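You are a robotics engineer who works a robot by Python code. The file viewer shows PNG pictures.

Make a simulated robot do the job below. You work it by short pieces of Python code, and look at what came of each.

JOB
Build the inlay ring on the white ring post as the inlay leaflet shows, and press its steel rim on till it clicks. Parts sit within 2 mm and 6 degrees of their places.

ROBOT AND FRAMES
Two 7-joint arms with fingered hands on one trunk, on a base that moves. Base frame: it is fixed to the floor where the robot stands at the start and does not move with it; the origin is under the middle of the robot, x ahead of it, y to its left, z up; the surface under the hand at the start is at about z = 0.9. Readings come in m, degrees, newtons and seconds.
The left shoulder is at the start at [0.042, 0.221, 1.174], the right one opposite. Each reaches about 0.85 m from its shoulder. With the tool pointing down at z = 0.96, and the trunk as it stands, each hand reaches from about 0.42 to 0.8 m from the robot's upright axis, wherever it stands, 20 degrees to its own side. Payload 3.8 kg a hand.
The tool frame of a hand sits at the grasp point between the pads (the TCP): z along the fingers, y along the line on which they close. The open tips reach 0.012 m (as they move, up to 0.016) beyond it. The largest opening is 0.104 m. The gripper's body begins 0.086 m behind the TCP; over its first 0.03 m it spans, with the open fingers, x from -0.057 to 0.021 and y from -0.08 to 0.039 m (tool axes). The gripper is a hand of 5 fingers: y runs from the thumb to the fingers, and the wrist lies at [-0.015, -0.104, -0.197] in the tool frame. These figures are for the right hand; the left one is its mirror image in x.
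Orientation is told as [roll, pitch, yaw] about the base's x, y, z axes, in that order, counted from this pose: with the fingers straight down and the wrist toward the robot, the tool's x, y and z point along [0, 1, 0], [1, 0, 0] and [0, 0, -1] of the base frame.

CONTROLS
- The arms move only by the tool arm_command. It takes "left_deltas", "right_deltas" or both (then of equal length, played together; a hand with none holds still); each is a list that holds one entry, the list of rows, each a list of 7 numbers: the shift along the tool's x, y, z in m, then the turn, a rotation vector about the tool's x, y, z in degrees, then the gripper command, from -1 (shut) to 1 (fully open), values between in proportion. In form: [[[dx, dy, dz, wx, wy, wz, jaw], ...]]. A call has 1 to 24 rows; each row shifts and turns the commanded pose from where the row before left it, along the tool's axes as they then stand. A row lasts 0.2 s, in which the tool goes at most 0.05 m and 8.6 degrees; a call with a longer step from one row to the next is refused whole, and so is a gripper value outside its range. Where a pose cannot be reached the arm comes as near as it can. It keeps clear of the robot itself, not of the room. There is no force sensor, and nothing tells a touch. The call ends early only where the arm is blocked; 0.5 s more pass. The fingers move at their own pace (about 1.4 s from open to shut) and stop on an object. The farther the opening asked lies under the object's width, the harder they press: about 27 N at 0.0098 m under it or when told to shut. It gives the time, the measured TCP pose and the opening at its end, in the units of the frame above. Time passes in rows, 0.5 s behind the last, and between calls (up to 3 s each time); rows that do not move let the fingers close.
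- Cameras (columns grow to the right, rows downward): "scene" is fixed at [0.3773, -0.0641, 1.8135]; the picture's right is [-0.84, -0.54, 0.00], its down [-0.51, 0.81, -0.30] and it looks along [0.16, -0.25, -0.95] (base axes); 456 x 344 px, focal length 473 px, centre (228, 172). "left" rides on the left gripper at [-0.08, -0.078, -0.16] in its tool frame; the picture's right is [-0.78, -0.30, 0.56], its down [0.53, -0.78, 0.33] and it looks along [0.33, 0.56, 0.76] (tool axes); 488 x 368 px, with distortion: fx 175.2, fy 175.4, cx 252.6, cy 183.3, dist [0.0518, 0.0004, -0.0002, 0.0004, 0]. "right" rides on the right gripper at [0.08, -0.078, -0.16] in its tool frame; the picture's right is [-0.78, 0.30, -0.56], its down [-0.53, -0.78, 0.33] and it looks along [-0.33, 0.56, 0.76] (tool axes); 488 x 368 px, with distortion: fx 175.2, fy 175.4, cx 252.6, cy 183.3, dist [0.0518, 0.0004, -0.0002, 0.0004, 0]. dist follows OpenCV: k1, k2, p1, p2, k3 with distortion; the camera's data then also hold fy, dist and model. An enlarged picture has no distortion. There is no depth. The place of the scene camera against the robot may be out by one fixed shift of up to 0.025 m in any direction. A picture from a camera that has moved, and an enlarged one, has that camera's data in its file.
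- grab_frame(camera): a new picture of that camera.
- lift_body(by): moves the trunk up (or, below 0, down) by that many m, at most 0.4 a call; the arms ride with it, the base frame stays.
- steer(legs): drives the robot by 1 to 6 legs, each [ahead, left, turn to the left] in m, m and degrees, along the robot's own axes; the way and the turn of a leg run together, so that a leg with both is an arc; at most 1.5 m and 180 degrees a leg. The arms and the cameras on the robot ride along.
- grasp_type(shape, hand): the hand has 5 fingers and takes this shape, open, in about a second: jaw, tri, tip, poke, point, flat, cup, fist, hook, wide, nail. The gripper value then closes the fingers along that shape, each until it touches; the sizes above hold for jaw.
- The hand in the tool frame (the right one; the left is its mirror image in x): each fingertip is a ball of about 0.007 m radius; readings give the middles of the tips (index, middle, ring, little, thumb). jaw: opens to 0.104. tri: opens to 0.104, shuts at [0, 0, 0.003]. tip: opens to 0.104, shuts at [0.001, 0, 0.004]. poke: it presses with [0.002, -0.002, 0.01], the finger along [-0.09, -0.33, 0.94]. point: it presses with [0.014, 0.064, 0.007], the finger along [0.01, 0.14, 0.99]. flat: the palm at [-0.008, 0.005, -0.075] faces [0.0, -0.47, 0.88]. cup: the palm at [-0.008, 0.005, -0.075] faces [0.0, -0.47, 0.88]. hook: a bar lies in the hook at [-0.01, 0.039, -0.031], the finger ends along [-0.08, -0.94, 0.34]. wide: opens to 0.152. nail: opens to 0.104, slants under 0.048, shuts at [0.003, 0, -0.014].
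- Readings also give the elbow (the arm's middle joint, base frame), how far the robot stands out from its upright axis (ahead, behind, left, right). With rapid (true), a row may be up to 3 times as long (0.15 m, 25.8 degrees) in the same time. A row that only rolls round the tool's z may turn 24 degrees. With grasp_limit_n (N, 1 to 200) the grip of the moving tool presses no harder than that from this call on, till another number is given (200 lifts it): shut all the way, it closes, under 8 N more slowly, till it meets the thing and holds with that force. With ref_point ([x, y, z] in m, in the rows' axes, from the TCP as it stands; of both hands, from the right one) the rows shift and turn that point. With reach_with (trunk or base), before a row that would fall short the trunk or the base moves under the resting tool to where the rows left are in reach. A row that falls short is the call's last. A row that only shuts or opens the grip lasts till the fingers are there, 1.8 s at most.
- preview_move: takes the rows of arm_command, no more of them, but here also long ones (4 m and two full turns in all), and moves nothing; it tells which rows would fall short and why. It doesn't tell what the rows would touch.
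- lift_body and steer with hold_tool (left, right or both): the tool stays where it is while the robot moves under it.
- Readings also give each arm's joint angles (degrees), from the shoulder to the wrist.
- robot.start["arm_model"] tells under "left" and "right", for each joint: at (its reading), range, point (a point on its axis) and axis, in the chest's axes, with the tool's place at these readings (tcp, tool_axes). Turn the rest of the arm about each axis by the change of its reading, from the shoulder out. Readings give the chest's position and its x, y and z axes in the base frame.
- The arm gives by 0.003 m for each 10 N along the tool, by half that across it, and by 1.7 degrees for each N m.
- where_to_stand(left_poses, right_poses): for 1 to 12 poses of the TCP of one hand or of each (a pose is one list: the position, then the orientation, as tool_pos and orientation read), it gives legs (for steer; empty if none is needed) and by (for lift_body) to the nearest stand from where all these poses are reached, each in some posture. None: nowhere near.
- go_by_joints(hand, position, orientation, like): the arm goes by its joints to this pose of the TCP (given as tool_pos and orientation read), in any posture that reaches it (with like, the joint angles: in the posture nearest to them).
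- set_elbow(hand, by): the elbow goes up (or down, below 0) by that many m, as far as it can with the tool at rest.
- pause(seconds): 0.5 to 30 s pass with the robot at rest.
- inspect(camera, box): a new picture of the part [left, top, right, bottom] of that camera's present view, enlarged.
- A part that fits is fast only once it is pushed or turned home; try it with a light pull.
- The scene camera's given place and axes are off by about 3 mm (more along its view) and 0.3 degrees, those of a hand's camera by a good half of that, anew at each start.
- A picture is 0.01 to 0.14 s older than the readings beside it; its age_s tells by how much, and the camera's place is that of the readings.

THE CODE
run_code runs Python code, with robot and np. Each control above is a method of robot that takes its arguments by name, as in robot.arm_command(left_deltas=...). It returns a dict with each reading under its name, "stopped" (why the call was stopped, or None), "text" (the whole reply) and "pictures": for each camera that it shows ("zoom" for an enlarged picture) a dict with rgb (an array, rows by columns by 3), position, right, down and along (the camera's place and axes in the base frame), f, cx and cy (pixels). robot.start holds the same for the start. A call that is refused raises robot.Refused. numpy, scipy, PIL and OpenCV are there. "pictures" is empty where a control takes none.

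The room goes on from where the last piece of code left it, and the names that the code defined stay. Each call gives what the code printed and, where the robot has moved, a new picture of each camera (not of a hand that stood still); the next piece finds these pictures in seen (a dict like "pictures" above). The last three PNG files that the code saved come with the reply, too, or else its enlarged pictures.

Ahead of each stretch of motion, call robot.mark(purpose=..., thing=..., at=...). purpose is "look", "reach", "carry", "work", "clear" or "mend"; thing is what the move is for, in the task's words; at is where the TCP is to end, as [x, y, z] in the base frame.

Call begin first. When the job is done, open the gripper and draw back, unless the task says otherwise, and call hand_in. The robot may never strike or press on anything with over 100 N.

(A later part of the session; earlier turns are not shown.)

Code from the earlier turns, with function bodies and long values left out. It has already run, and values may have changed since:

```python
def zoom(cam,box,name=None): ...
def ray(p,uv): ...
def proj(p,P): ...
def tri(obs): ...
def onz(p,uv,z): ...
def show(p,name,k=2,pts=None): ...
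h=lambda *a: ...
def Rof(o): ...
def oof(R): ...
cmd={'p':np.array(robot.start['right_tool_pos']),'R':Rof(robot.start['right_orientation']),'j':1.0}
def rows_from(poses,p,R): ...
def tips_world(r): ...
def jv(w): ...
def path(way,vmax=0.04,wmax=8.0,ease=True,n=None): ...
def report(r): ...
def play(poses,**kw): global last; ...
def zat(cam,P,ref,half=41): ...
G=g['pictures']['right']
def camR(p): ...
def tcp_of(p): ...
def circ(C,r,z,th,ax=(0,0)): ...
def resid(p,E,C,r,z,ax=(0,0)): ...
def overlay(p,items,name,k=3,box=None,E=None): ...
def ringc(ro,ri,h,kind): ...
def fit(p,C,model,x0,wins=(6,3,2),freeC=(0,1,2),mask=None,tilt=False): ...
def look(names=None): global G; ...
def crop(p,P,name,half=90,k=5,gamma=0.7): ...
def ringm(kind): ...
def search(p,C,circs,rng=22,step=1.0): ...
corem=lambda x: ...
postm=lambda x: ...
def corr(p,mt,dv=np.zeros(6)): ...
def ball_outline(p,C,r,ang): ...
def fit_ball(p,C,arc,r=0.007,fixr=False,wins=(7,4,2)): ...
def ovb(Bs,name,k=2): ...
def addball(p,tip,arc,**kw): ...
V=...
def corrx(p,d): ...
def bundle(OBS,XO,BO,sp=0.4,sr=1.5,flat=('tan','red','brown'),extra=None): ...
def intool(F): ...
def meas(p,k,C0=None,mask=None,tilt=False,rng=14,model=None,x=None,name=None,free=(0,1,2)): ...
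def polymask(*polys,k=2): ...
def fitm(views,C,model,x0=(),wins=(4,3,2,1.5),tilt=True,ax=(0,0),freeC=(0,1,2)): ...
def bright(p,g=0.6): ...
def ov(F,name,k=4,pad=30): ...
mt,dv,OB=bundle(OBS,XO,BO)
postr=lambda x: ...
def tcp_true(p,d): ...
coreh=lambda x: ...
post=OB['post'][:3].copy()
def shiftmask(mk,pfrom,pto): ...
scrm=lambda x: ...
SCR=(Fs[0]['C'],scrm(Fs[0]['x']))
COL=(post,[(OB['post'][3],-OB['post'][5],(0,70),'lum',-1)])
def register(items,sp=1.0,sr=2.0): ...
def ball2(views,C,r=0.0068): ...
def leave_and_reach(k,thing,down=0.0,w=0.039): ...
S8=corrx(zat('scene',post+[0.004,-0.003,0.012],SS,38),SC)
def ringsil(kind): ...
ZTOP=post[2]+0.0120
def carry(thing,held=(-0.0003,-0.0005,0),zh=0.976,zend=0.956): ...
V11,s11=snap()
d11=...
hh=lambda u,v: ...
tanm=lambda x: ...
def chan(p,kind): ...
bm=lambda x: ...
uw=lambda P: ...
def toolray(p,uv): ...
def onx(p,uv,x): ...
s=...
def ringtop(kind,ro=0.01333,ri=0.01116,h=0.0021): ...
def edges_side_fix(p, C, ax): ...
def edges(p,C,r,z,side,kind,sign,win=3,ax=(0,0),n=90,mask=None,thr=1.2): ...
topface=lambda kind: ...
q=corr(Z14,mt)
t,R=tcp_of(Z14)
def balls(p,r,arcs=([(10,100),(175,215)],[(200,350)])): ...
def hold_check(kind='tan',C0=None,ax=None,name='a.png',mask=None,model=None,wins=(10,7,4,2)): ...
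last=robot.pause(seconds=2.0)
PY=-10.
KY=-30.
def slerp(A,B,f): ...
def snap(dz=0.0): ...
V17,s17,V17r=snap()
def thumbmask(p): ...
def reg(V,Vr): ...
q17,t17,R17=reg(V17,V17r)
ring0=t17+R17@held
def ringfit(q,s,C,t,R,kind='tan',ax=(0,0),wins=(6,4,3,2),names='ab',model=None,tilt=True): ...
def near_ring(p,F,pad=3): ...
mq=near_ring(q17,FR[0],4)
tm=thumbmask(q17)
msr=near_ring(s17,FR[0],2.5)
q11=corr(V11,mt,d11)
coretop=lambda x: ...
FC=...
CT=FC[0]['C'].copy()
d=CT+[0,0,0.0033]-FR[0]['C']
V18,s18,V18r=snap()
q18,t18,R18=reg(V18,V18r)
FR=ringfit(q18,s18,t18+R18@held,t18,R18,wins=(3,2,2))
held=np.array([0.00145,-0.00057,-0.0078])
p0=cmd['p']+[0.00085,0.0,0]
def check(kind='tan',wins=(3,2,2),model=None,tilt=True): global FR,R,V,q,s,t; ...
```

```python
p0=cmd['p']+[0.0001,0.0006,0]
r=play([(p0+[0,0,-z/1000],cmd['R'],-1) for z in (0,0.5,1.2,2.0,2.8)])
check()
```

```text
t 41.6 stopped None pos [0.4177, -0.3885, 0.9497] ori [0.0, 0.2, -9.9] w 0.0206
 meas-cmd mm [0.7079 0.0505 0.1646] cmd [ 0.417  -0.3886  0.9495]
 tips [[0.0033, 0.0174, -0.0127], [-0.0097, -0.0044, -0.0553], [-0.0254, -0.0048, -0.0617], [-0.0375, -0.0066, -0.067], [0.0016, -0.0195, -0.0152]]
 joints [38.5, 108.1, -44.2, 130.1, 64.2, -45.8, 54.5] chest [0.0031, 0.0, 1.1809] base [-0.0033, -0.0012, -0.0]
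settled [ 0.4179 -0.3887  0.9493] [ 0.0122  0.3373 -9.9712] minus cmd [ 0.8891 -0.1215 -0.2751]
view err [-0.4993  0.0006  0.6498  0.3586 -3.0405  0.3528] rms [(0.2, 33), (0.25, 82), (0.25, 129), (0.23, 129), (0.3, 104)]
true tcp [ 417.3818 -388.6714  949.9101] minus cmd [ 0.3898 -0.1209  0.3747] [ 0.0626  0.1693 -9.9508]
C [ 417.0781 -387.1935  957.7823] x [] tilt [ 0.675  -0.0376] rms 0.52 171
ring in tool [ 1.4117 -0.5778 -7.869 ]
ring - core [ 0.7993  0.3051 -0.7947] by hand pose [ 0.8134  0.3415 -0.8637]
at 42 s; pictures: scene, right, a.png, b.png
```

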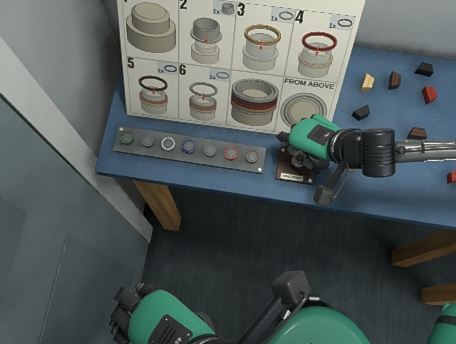

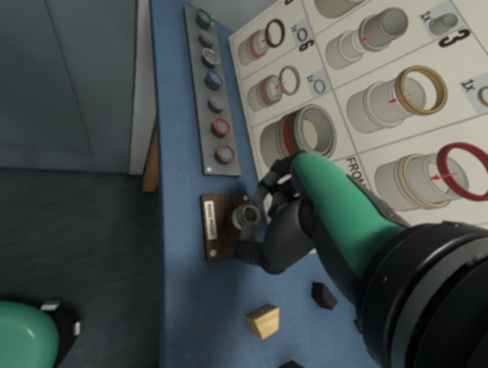

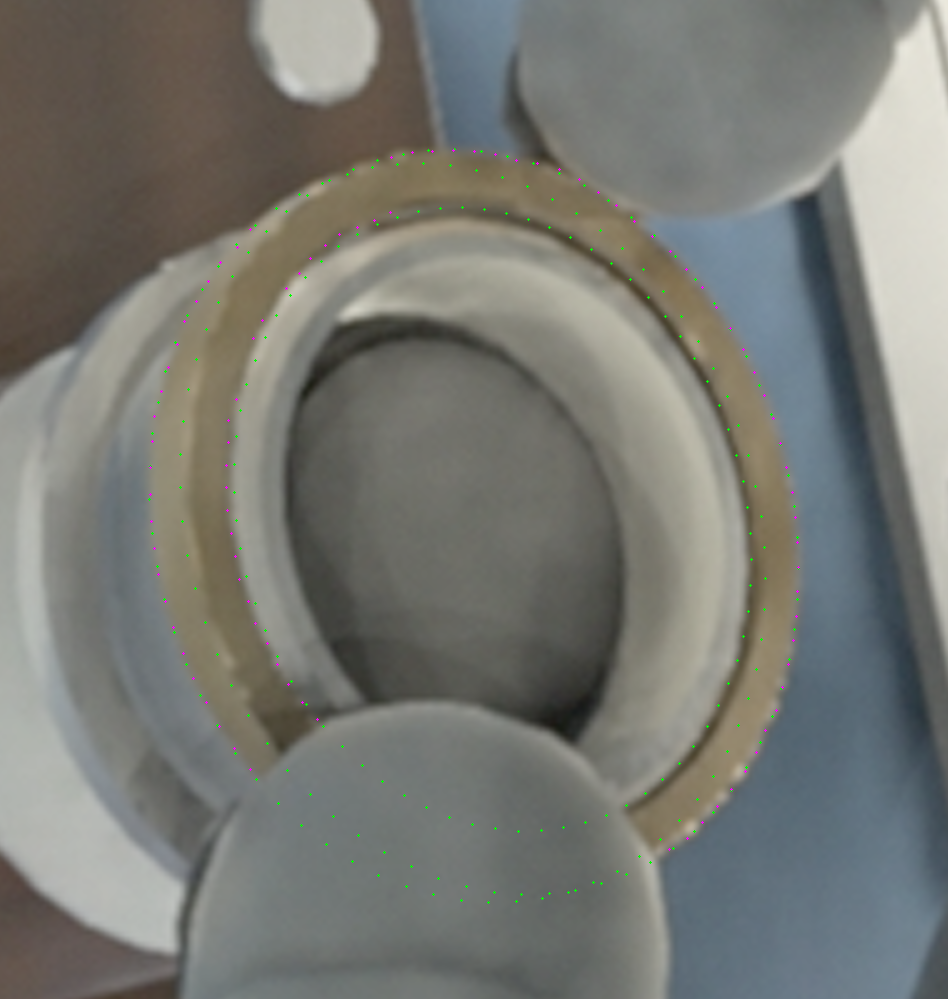

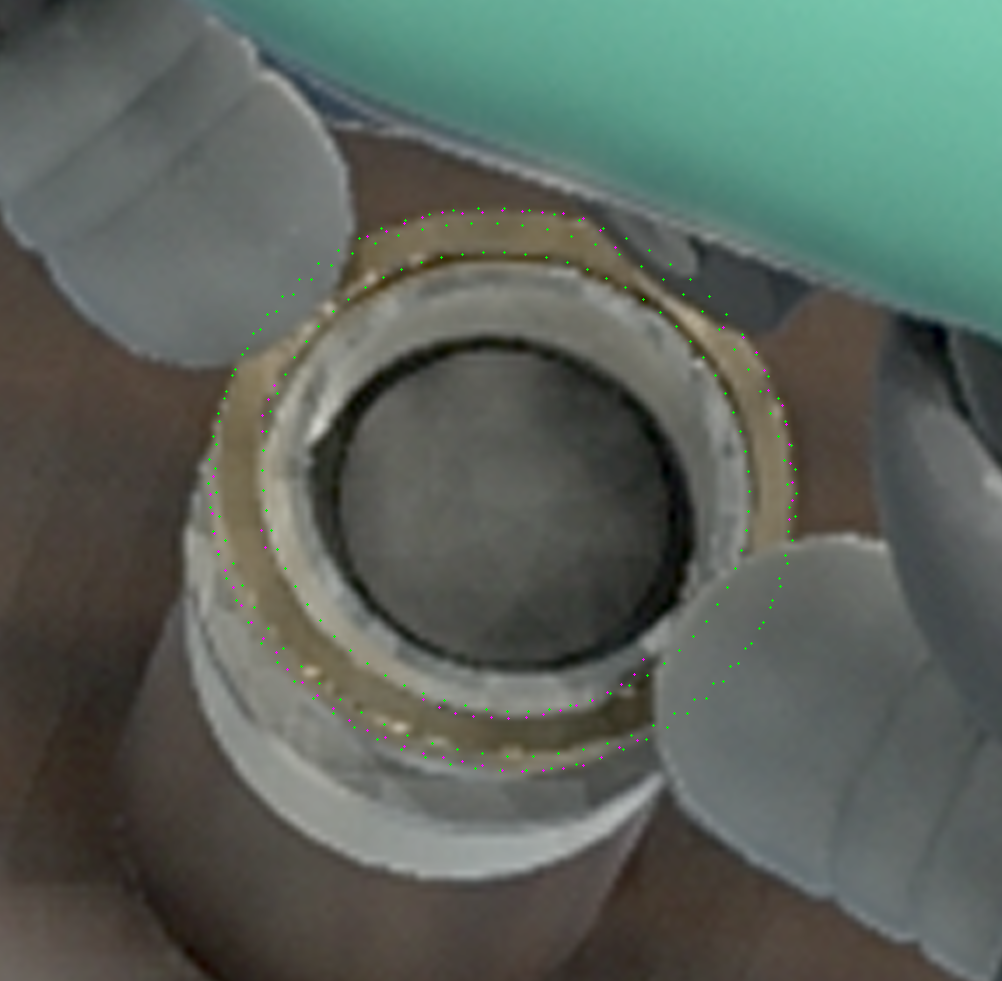

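```python
NG=np.array([0.0020,-0.0005,-0.0086]);NW=0.034
def release(cur,dxy,down):
    p0=cmd['p']+[dxy[0],dxy[1],0];Q=cmd['R'];n=max(1,int(np.ceil(down/0.0016)))
    ps=[(p0+[0,0,-down*(i+1)/n],Q,-1) for i in range(n)]
    if down>0: play(ps)
    p1=cmd['p'].copy()
    robot.mark(purpose='clear',thing=cur,at=[float(x) for x in p1+[0,0,0.02]])
    return play([(p1,Q,jv(NW)),(p1+[0,0,0.003],Q,jv(NW)),(p1+[0,0,0.010],Q,jv(NW)),(p1+[0,0,0.020],Q,jv(NW))])
def reach(k,thing,h=0.012):
    goal=OB[k][:3]-Rof([0,0,KY])@NG
    robot.mark(purpose='reach',thing=thing,at=[float(x) for x in goal])
    hv=goal+[0,0,h];dd=hv-cmd['p'];L=np.linalg.norm(dd[:2])
    f=min(0.6,0.055/L);mid=cmd['p']+f*dd;mid[2]=cmd['p'][2]
    return play(path([(mid,[0,0,PY+f*(KY-PY)],jv(NW)),(hv,[0,0,KY],jv(NW))],vmax=0.03))
r=release('tan inlay ring',(-0.0005,-0.0002),0.0042)
V,s,Vr=snap();show(bright(V,0.8),'a.png');show(bright(s,0.8),'b.png')
```

```text
t 42.6 stopped None pos [0.4173, -0.3872, 0.9465] ori [0.0, 0.2, -9.9] w 0.0206
 meas-cmd mm [0.8079 1.5505 1.1646] cmd [ 0.4165 -0.3888  0.9453]
 tips [[0.0033, 0.0174, -0.0127], [-0.0097, -0.0044, -0.0553], [-0.0254, -0.0048, -0.0617], [-0.0375, -0.0066, -0.067], [0.0016, -0.0195, -0.0152]]
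 joints [38.3, 108.1, -44.8, 130.2, 63.2, -45.3, 55.1] chest [0.0031, 0.0, 1.1809] base [-0.0033, -0.0012, -0.0]
t 44.7 stopped None pos [0.416, -0.3878, 0.9667] ori [0.0, 0.2, -9.9] w 0.0335
 meas-cmd mm [-0.4921  0.9505  1.3646] cmd [ 0.4165 -0.3888  0.9653]
 tips [[0.0016, 0.024, -0.0129], [-0.0093, -0.0038, -0.0482], [-0.0254, -0.0068, -0.0556], [-0.0359, -0.0079, -0.0619], [0.001, -0.0256, -0.0157]]
 joints [39.6, 109.7, -42.8, 130.5, 67.8, -46.6, 52.7] chest [0.003, 0.0, 1.1809] base [-0.0033, -0.0012, -0.0]
settled [ 0.4157 -0.3904  0.9661] [-0.0633  0.2823 -9.9329] minus cmd [-0.833  -1.6133  0.8059]
at 45 s; pictures: scene, right, a.png, b.png
```

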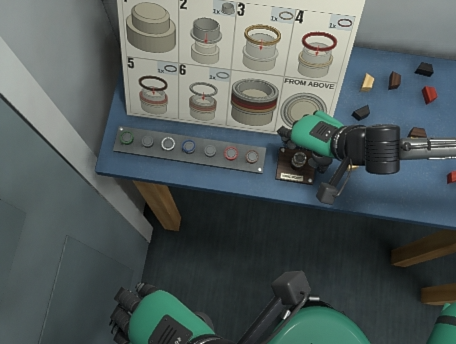

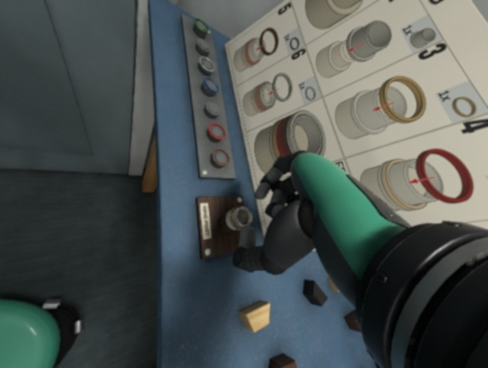

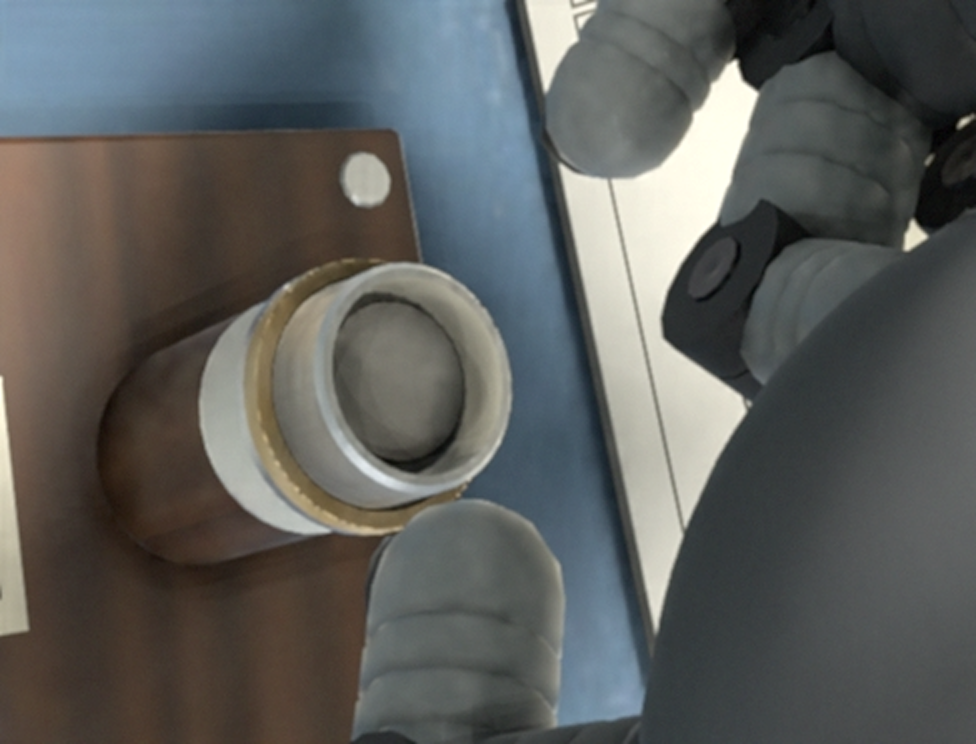

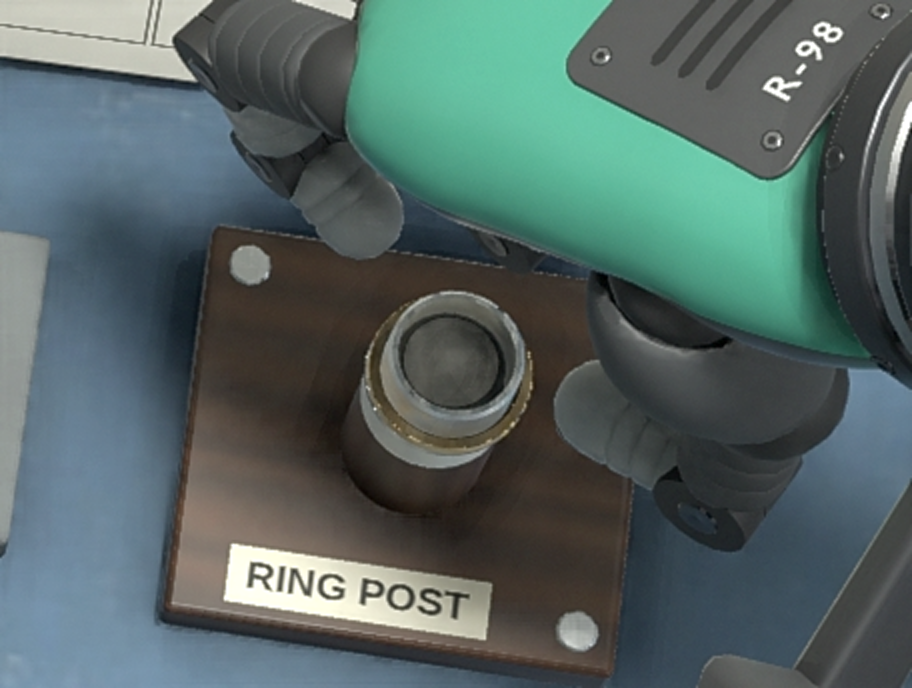

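```python
def stack(V,s,Vr,kind,depth):
    global CT
    d=register([(V,COL,None),(V,SCR,None)]+[(Vr[k],k,None) for k in Vr]);q=corr(V,mt,d)
    FC=fitm([(q,None),(s,None)],CT,lambda _:[(0.00934,0,'all','rgb',0),(0.0105,0,(120,180),'rgb',0)],wins=(5,3,2,2),tilt=False);CT=FC[0]['C'].copy()
    FT=fitm([(q,None),(s,None)],CT,lambda x:[(0.01333,-x[0],(75,110),kind,-1),(0.01116,-x[0],(0,60),kind,1),(0.01333,-x[1],(0,55),kind,-1)],[depth,depth+0.0021],wins=(5,3,2,2),tilt=False,freeC=())
    print('core top - post',(CT-post)*1000);ov(FC[0],'a.png',5);ov(FT[0],'b.png',5)
stack(V,s,Vr,'tan',0.008)
r=reach('red','red inlay ring')
def see_ring(k,kind,name='c.png',wins=(5,3,2),model=None,mask=None):
    look();Z=zat('right',OB[k][:3],G);q=corr(Z,mt);t,R=tcp_of(Z);m=model or topface(kind)
    C=search(q,OB[k][:3],[(r,z,s_,'lum' if kd=='rgb' else kd,sg) for r,z,s_,kd,sg in m(None)],rng=16)
    F=fitm([(q,mask)],C,m,tilt=False,wins=wins)[0];ov(F,name,5)
    o,d=ray(q,proj(q,F['C'])[0]);Pz=o+d*(OB[k][2]-o[2])/d[2]
    a,b=R.T@(F['C']-t)*1000,R.T@(Pz-t)*1000;print('in tool by size',a,'by known height',b);return Z,a,b
Z,a,b=see_ring('red','red')
```

```text
view err [ 0.2193  1.0322 -0.3855  0.9938 -2.529  -0.7514] rms [(0.15, 35), (0.15, 82), (0.24, 129), (0.19, 129), (0.3, 108)]
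C [ 416.22   -387.278   958.8717] x [] tilt [0. 0.] rms 0.51 203
C [ 416.22   -387.278   958.8717] x [ 8.965  10.3018] tilt [0. 0.] rms 0.55 143
core top - post [-0.4071  0.1577 12.8235]
t 46.4 stopped None pos [0.5381, -0.336, 0.9282] ori [0.1, 0.1, -30.2] w 0.0335
 meas-cmd mm [-0.5012  0.4646  1.0039] cmd [ 0.5386 -0.3365  0.9272]
 tips [[0.0016, 0.024, -0.0129], [-0.0093, -0.0038, -0.0482], [-0.0254, -0.0068, -0.0556], [-0.0359, -0.0079, -0.0619], [0.001, -0.0256, -0.0157]]
 joints [46.2, 60.0, -38.0, 109.3, 36.8, -86.3, 63.7] chest [0.0031, 0.0, 1.1809] base [-0.0033, -0.0012, -0.0]
settled [ 0.5377 -0.336   0.9284] [  0.2454   0.3684 -30.0706] minus cmd [-0.9197  0.4253  1.1947]
C [ 539.698  -334.4851  922.8831] x [] tilt [0. 0.] rms 0.28 125
in tool by size [2.3318 1.0017 5.5115] by known height [2.7627 0.581  4.603 ]
at 46 s; pictures: scene, right, a.png, b.png, c.png
```

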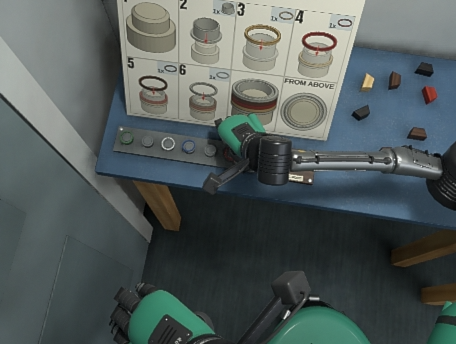

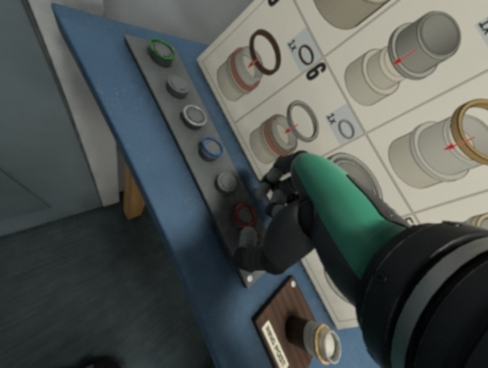

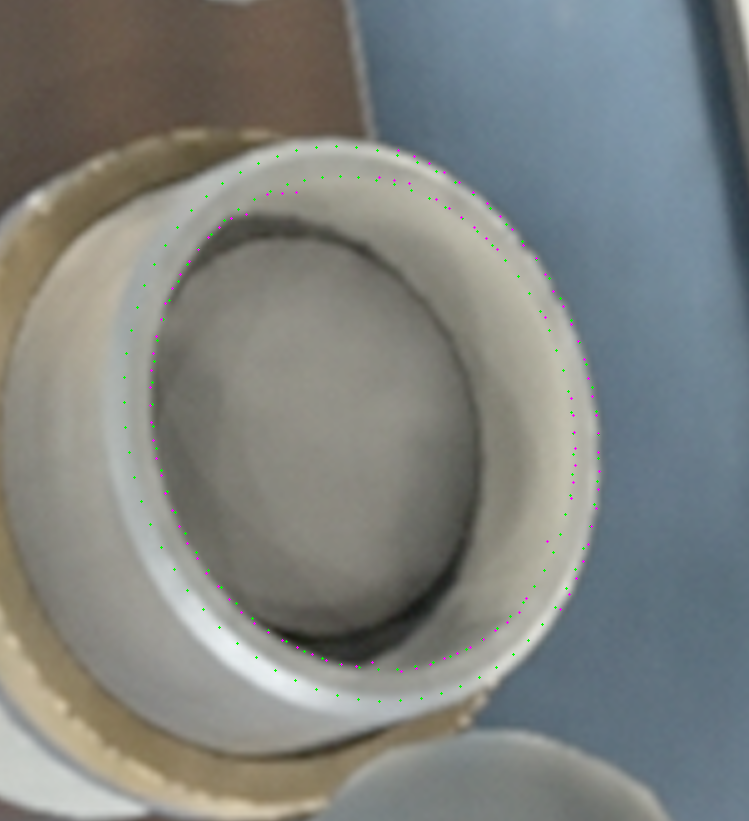

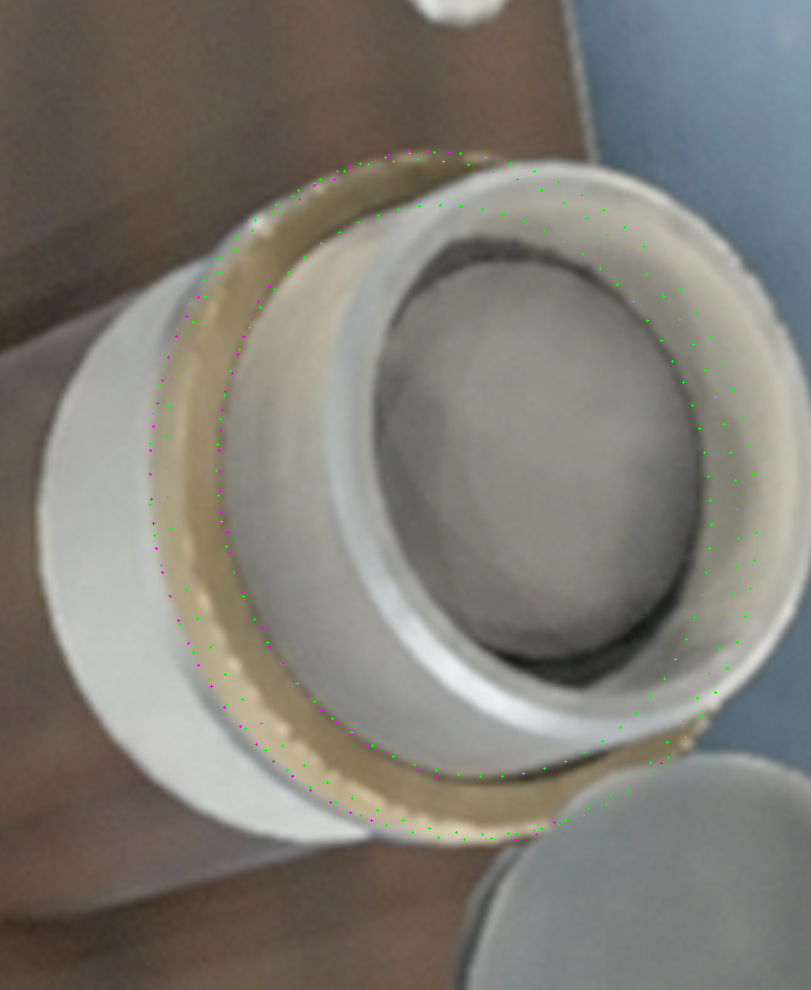

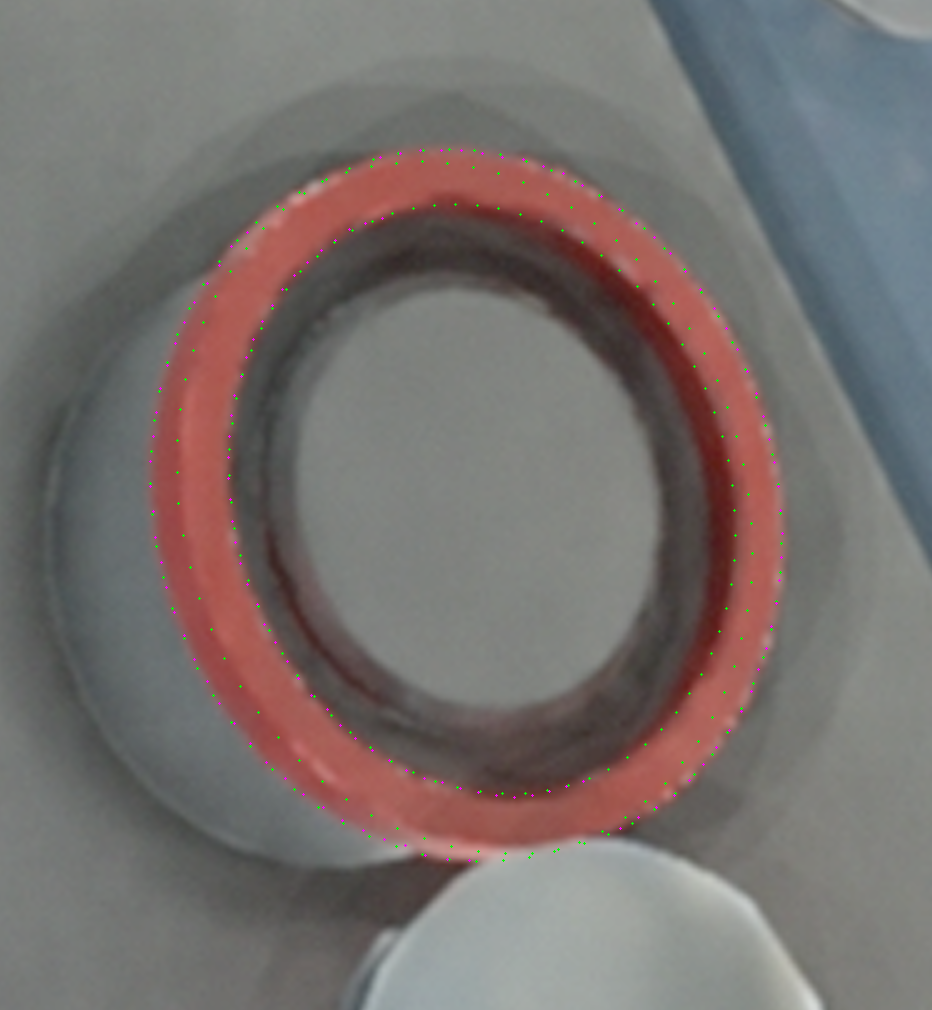

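```python
tgt=cmd['p']+cmd['R']@np.array([0.0004,0.00135,0.0139])
r=play(path([(tgt,cmd['R'],cmd['j'])],vmax=0.006))
Z,a,b=see_ring('red','red',mask=lambda uv:uv[1]>245);Bs=balls(Z,last);ovb(Bs,'a.png')
```

```text
t 47.2 stopped None pos [0.5395, -0.3354, 0.9151] ori [0.1, 0.1, -30.2] w 0.0335
 meas-cmd mm [-0.4703  1.3932  1.8039] cmd [ 0.54   -0.3368  0.9133]
 tips [[0.0016, 0.024, -0.0129], [-0.0093, -0.0038, -0.0482], [-0.0254, -0.0068, -0.0556], [-0.0359, -0.0079, -0.0619], [0.001, -0.0256, -0.0157]]
 joints [44.9, 59.6, -38.6, 108.3, 35.5, -84.4, 64.1] chest [0.0032, 0.0, 1.1808] base [-0.0033, -0.0012, -0.0]
settled [ 0.5408 -0.3368  0.9139] [  0.2082   0.2209 -30.0638] minus cmd [ 0.8295 -0.0398  0.6467]
C [ 540.5861 -334.4304  923.3039] x [] tilt [0. 0.] rms 0.34 116
in tool by size [ 2.0063 -1.4246 -9.3485] by known height [ 2.2664 -1.6704 -9.8388]
ball [  1.5819  24.1805 -12.959 ] reading [  1.6  24.  -12.9] rms 0.83
ball [  1.6012 -25.2168 -15.4224] reading [  1.  -25.6 -15.7] rms 1.0
at 47 s; pictures: scene, right, c.png, a.png
```

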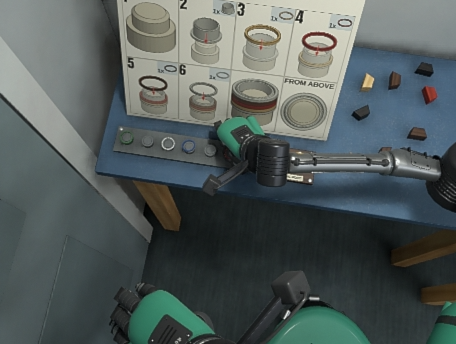

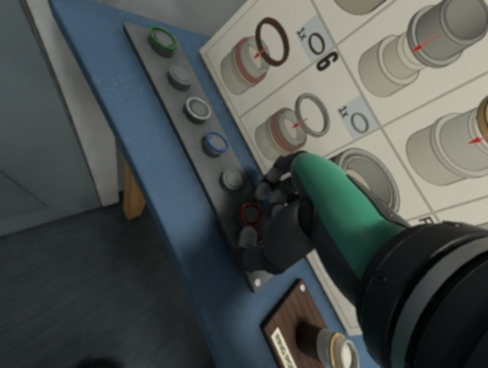

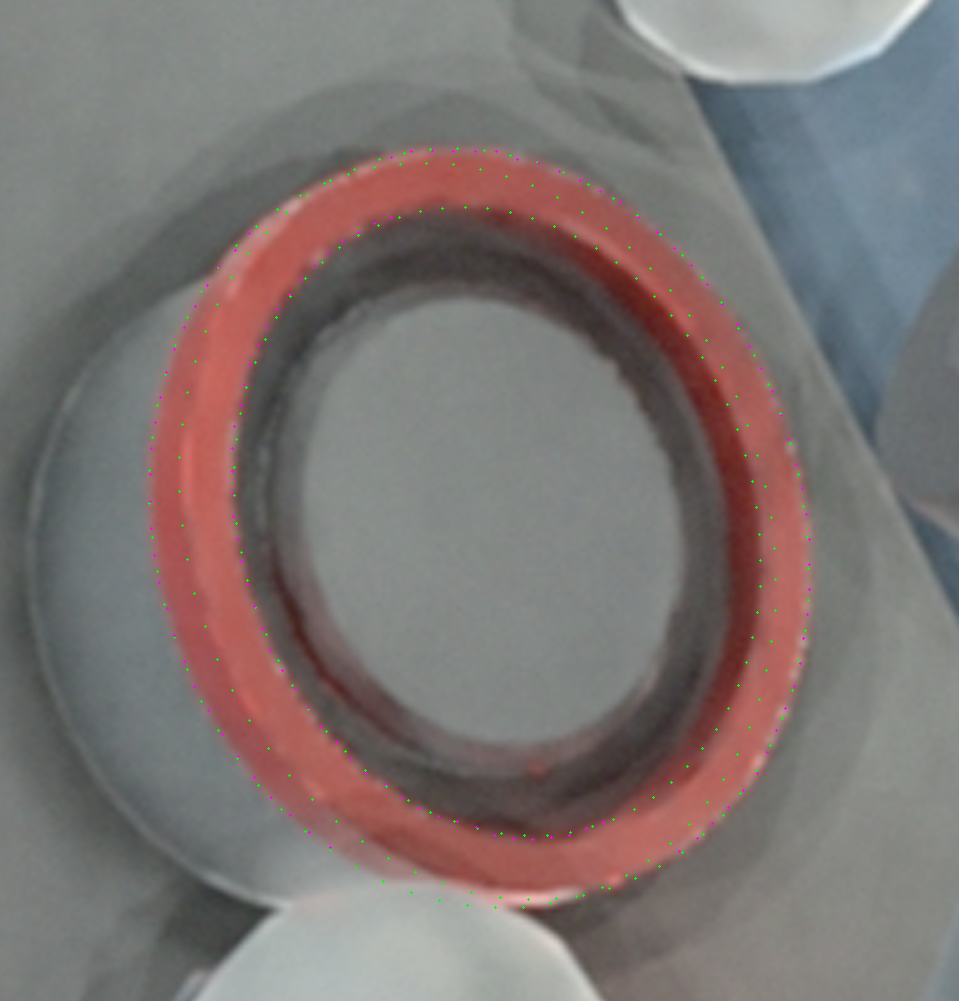

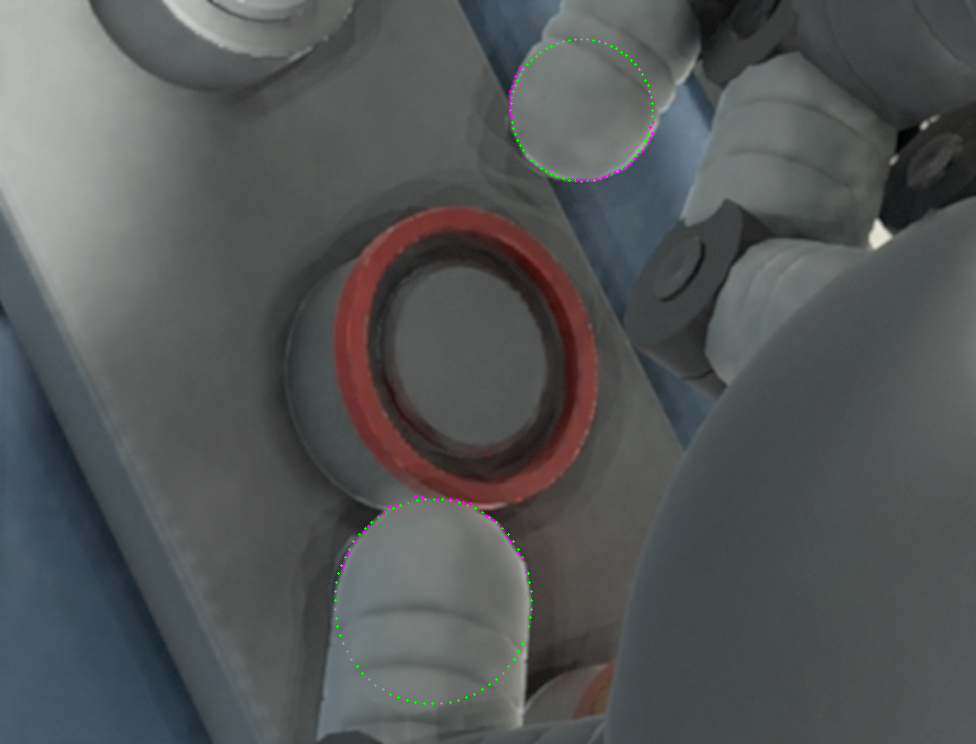

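```python
tgt=cmd['p']+cmd['R']@np.array([0.0002,-0.0009,-0.0011])
r=play([(tgt,cmd['R'],cmd['j']),(tgt,cmd['R'],cmd['j']),(tgt,cmd['R'],-1)],grasp_limit_n=4)
Z,F=hold_check('red',C0=[2,-0.4,-8]);Bs=balls(Z,last);show(bright(Z,0.7),'b.png')
```

```text
t 48.9 stopped None pos [0.5389, -0.3357, 0.9154] ori [0.3, -0.1, -30.0] w 0.0195
 meas-cmd mm [-0.3909  0.47    1.0039] cmd [ 0.5393 -0.3362  0.9144]
 tips [[0.0031, 0.0173, -0.0127], [-0.009, -0.0046, -0.0513], [-0.0248, -0.0072, -0.0589], [-0.0361, -0.0084, -0.0647], [0.0019, -0.0203, -0.0148]]
 joints [44.9, 59.7, -38.5, 108.7, 35.6, -84.6, 64.2] chest [0.0032, 0.0, 1.1809] base [-0.0033, -0.0012, -0.0]
settled [ 0.5388 -0.3373  0.9149] [  0.2599   0.1749 -30.1521] minus cmd [-0.4749 -1.1444  0.5369]
C [ 539.6803 -334.3542  922.4376] x [] tilt [-1.885   0.2048] rms 0.26 101
in tool [ 3.0278 -0.7624 -7.4887] normal in tool (deg) [ 1.9923 -0.9445]
ball [  2.4761  16.9479 -12.7302] reading [  3.1  17.3 -12.7] rms 0.97
ball [  2.4123 -19.3495 -14.8255] reading [  1.9 -20.3 -14.8] rms 0.56
at 49 s; pictures: scene, right, a.png, b.png
```

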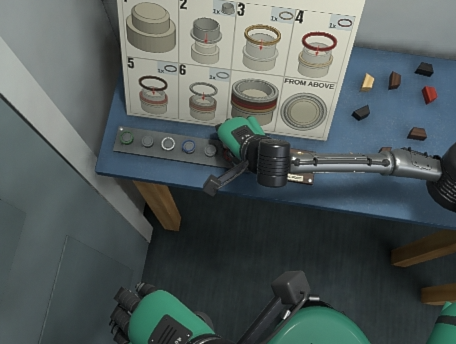

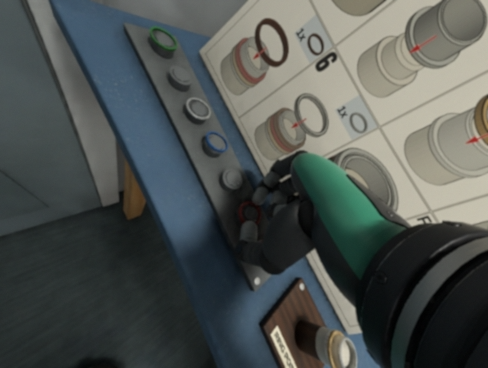

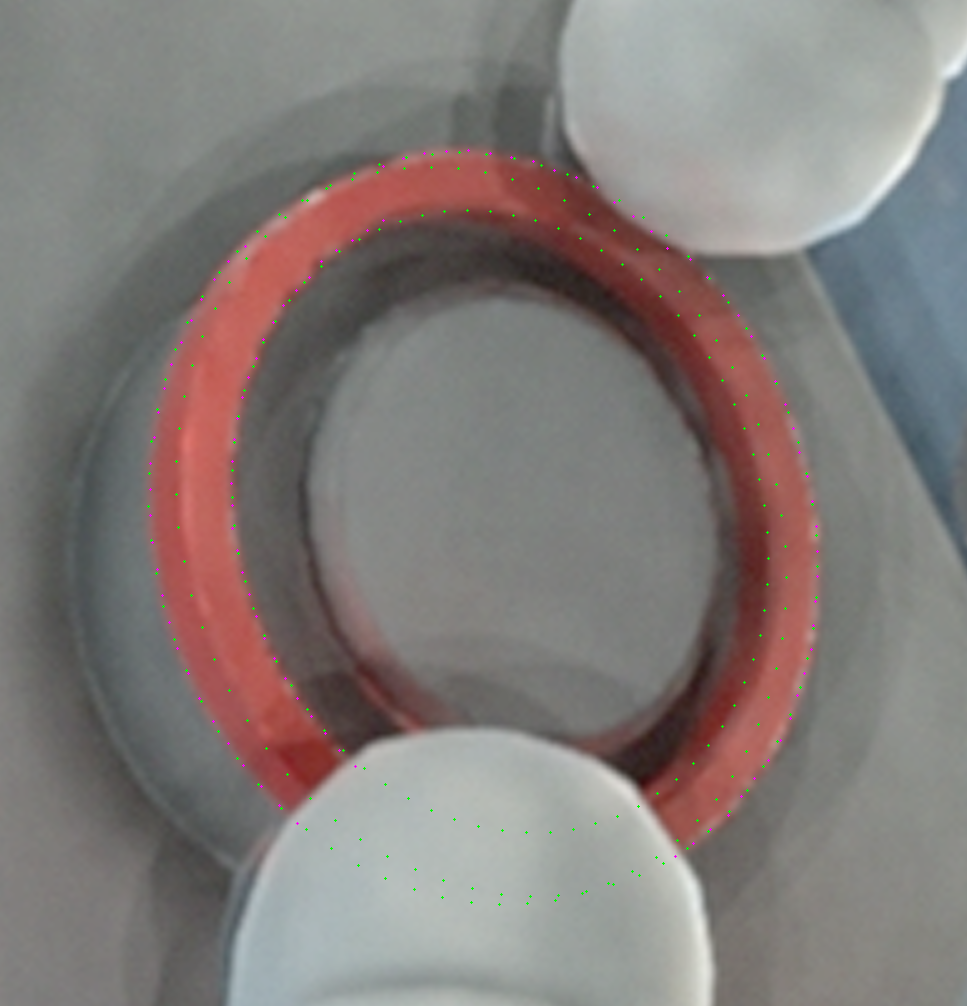

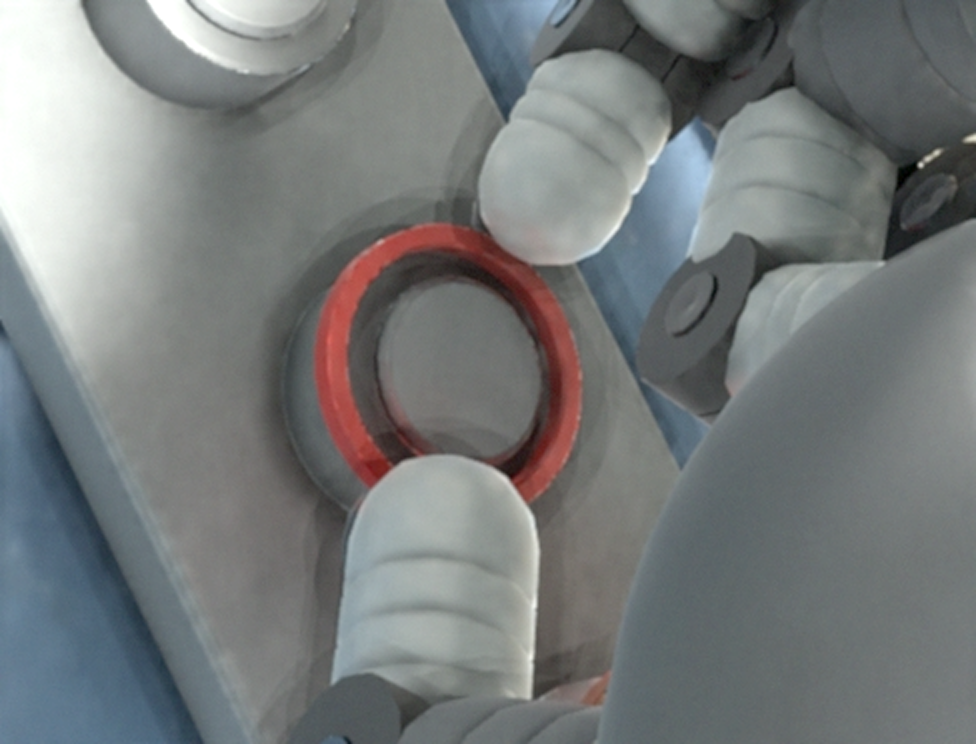

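```python
cur='red inlay ring';Qp=Rof([0,0,PY])
robot.mark(purpose='carry',thing=cur,at=[float(post[0]),float(post[1]),0.948])
p0=cmd['p'].copy()
r=play([(p0+[0,0,z/1000],cmd['R'],-1) for z in (1,2.5,4.5,6)])
Z,F=hold_check('red',C0=[3,-0.7,-7.5]);Bs=balls(Z,last);show(bright(Z,0.7),'b.png')
```

```text
t 50.2 stopped None pos [0.5399, -0.3353, 0.9215] ori [0.3, -0.1, -30.0] w 0.0186
 meas-cmd mm [0.6091 0.87   1.1039] cmd [ 0.5393 -0.3362  0.9204]
 tips [[0.0027, 0.0157, -0.0134], [-0.0087, -0.0027, -0.0542], [-0.0247, -0.0066, -0.0622], [-0.0366, -0.0072, -0.0681], [0.0029, -0.0201, -0.0144]]
 joints [45.5, 59.7, -38.2, 108.9, 36.0, -85.4, 63.9] chest [0.0032, 0.0, 1.1809] base [-0.0033, -0.0012, -0.0]
settled [ 0.5389 -0.3361  0.9213] [  0.29     0.185  -30.0791] minus cmd [-0.4191  0.0771  0.8812]
C [ 539.4953 -332.993   928.2784] x [] tilt [-1.1785 -1.0187] rms 0.21 99
in tool [ 3.0303 -1.0366 -6.9825] normal in tool (deg) [ 0.7989 -1.6569]
ball [  2.9748  16.0618 -13.4139] reading [  2.7  15.7 -13.4] rms 0.92
ball [  2.6357 -19.6058 -14.6667] reading [  2.9 -20.1 -14.4] rms 0.41
at 50 s; pictures: scene, right, a.png, b.png
```

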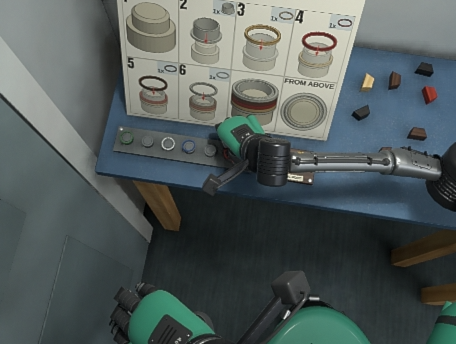

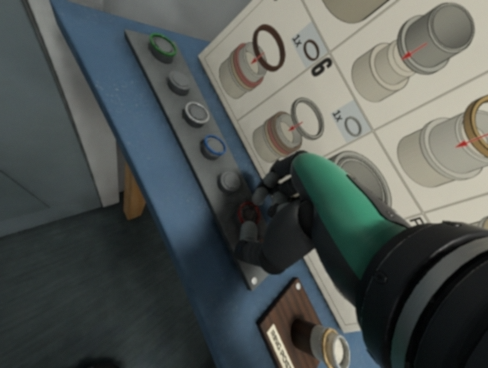

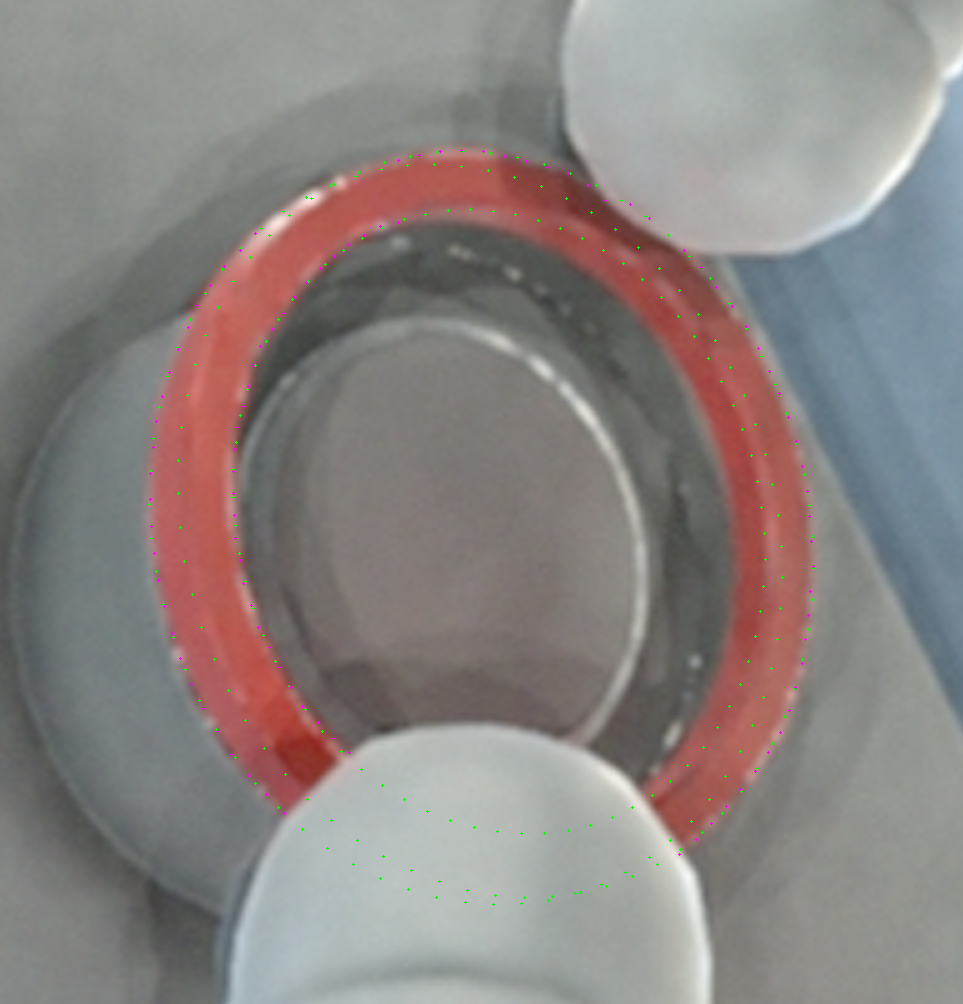

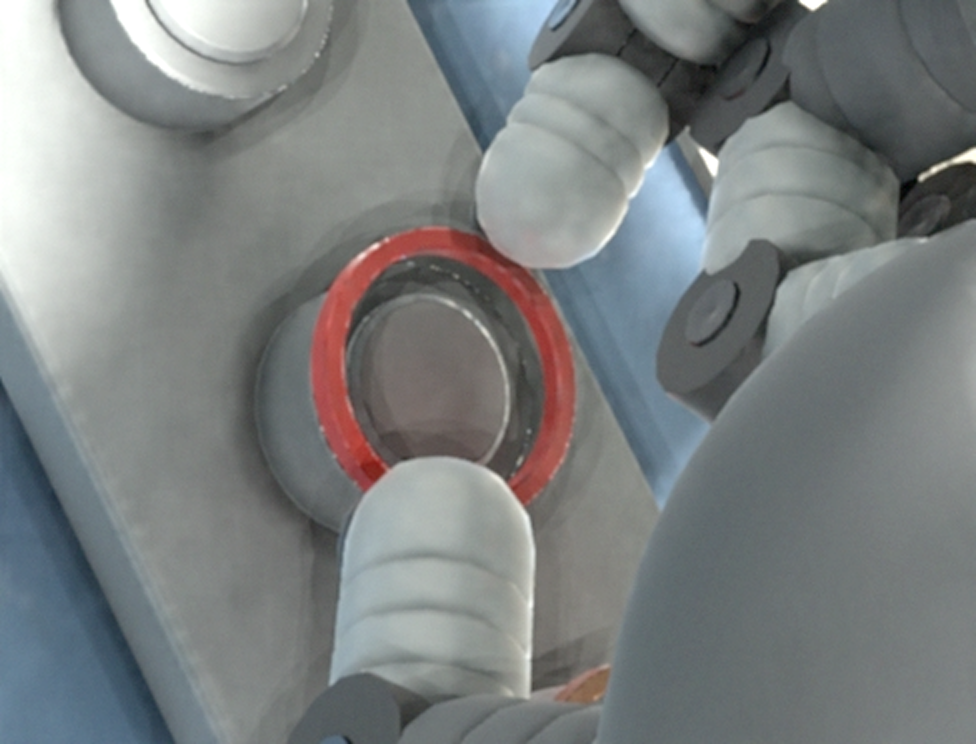

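```python
POFF=np.array([0.0,-0.0001,0.0007]);REF=['brown','steel']
def carry(h=0.007):
    Qp=Rof([0,0,PY]);hov=CT+[0,0,h]-Qp@held-POFF
    p0=cmd['p'].copy();dd=hov-p0;L=np.linalg.norm(dd[:2]);zt=hov[2]+0.010
    m1=p0+[0,0,0.012];f=max(0.25,1-0.06/L) if L<0.13 else 0.35
    m2=p0+f*dd;m2[2]=zt;m3=hov-dd*(0.012/L);m3[2]=zt-0.003
    return play(path([(m1,[0,0,KY],-1),(m2,[0,0,KY+f*(PY-KY)],-1),(m3,Qp,-1),(hov,Qp,-1)],vmax=0.02,wmax=5))
held=np.array([0.0034,-0.0014,-0.00765])
r=carry()
_tm=thumbmask
def thumbmask(p):
    m=polymask([(370,500),(392,458),(432,428),(475,420),(520,428),(560,458),(580,500),(580,740),(362,740)])
    return shiftmask(m,V17,p)
check('red',wins=(6,4,3,2))
```

```text
t 52.4 stopped None pos [0.419, -0.3911, 0.9599] ori [0.3, -0.1, -10.0] w 0.0183
 meas-cmd mm [ 1.9917 -0.3305  2.3783] cmd [ 0.417  -0.3908  0.9575]
 tips [[0.0027, 0.0157, -0.0134], [-0.0087, -0.0027, -0.0542], [-0.0247, -0.0066, -0.0622], [-0.0366, -0.0072, -0.0681], [0.0029, -0.0201, -0.0144]]
 joints [36.7, 110.4, -41.5, 130.0, 67.2, -44.5, 53.7] chest [0.0021, -0.0003, 1.1773] base [-0.0033, -0.0012, -0.0]
settled [ 0.4181 -0.3916  0.9594] [  0.2156   0.1152 -10.0493] minus cmd [ 1.0553 -0.8369  1.8547]
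view err [-0.5425  0.1898 -0.329   1.7602 -2.1543 -0.2802] rms [(0.25, 35), (0.19, 79), (0.27, 129), (0.27, 113)]
true tcp [ 417.5211 -391.4165  959.0474] minus cmd [ 0.5128 -0.647   1.5257] [  0.3364   0.0112 -10.0653]
C [ 417.0466 -387.2558  966.3423] x [] tilt [-0.8968  0.2692] rms 0.47 192
ring in tool [ 4.0566 -1.1958 -7.2709]
ring - core [0.8266 0.0223 7.4705] by hand pose [ 0.5105 -0.5907  7.8458]
at 52 s; pictures: scene, right, a.png, b.png
```

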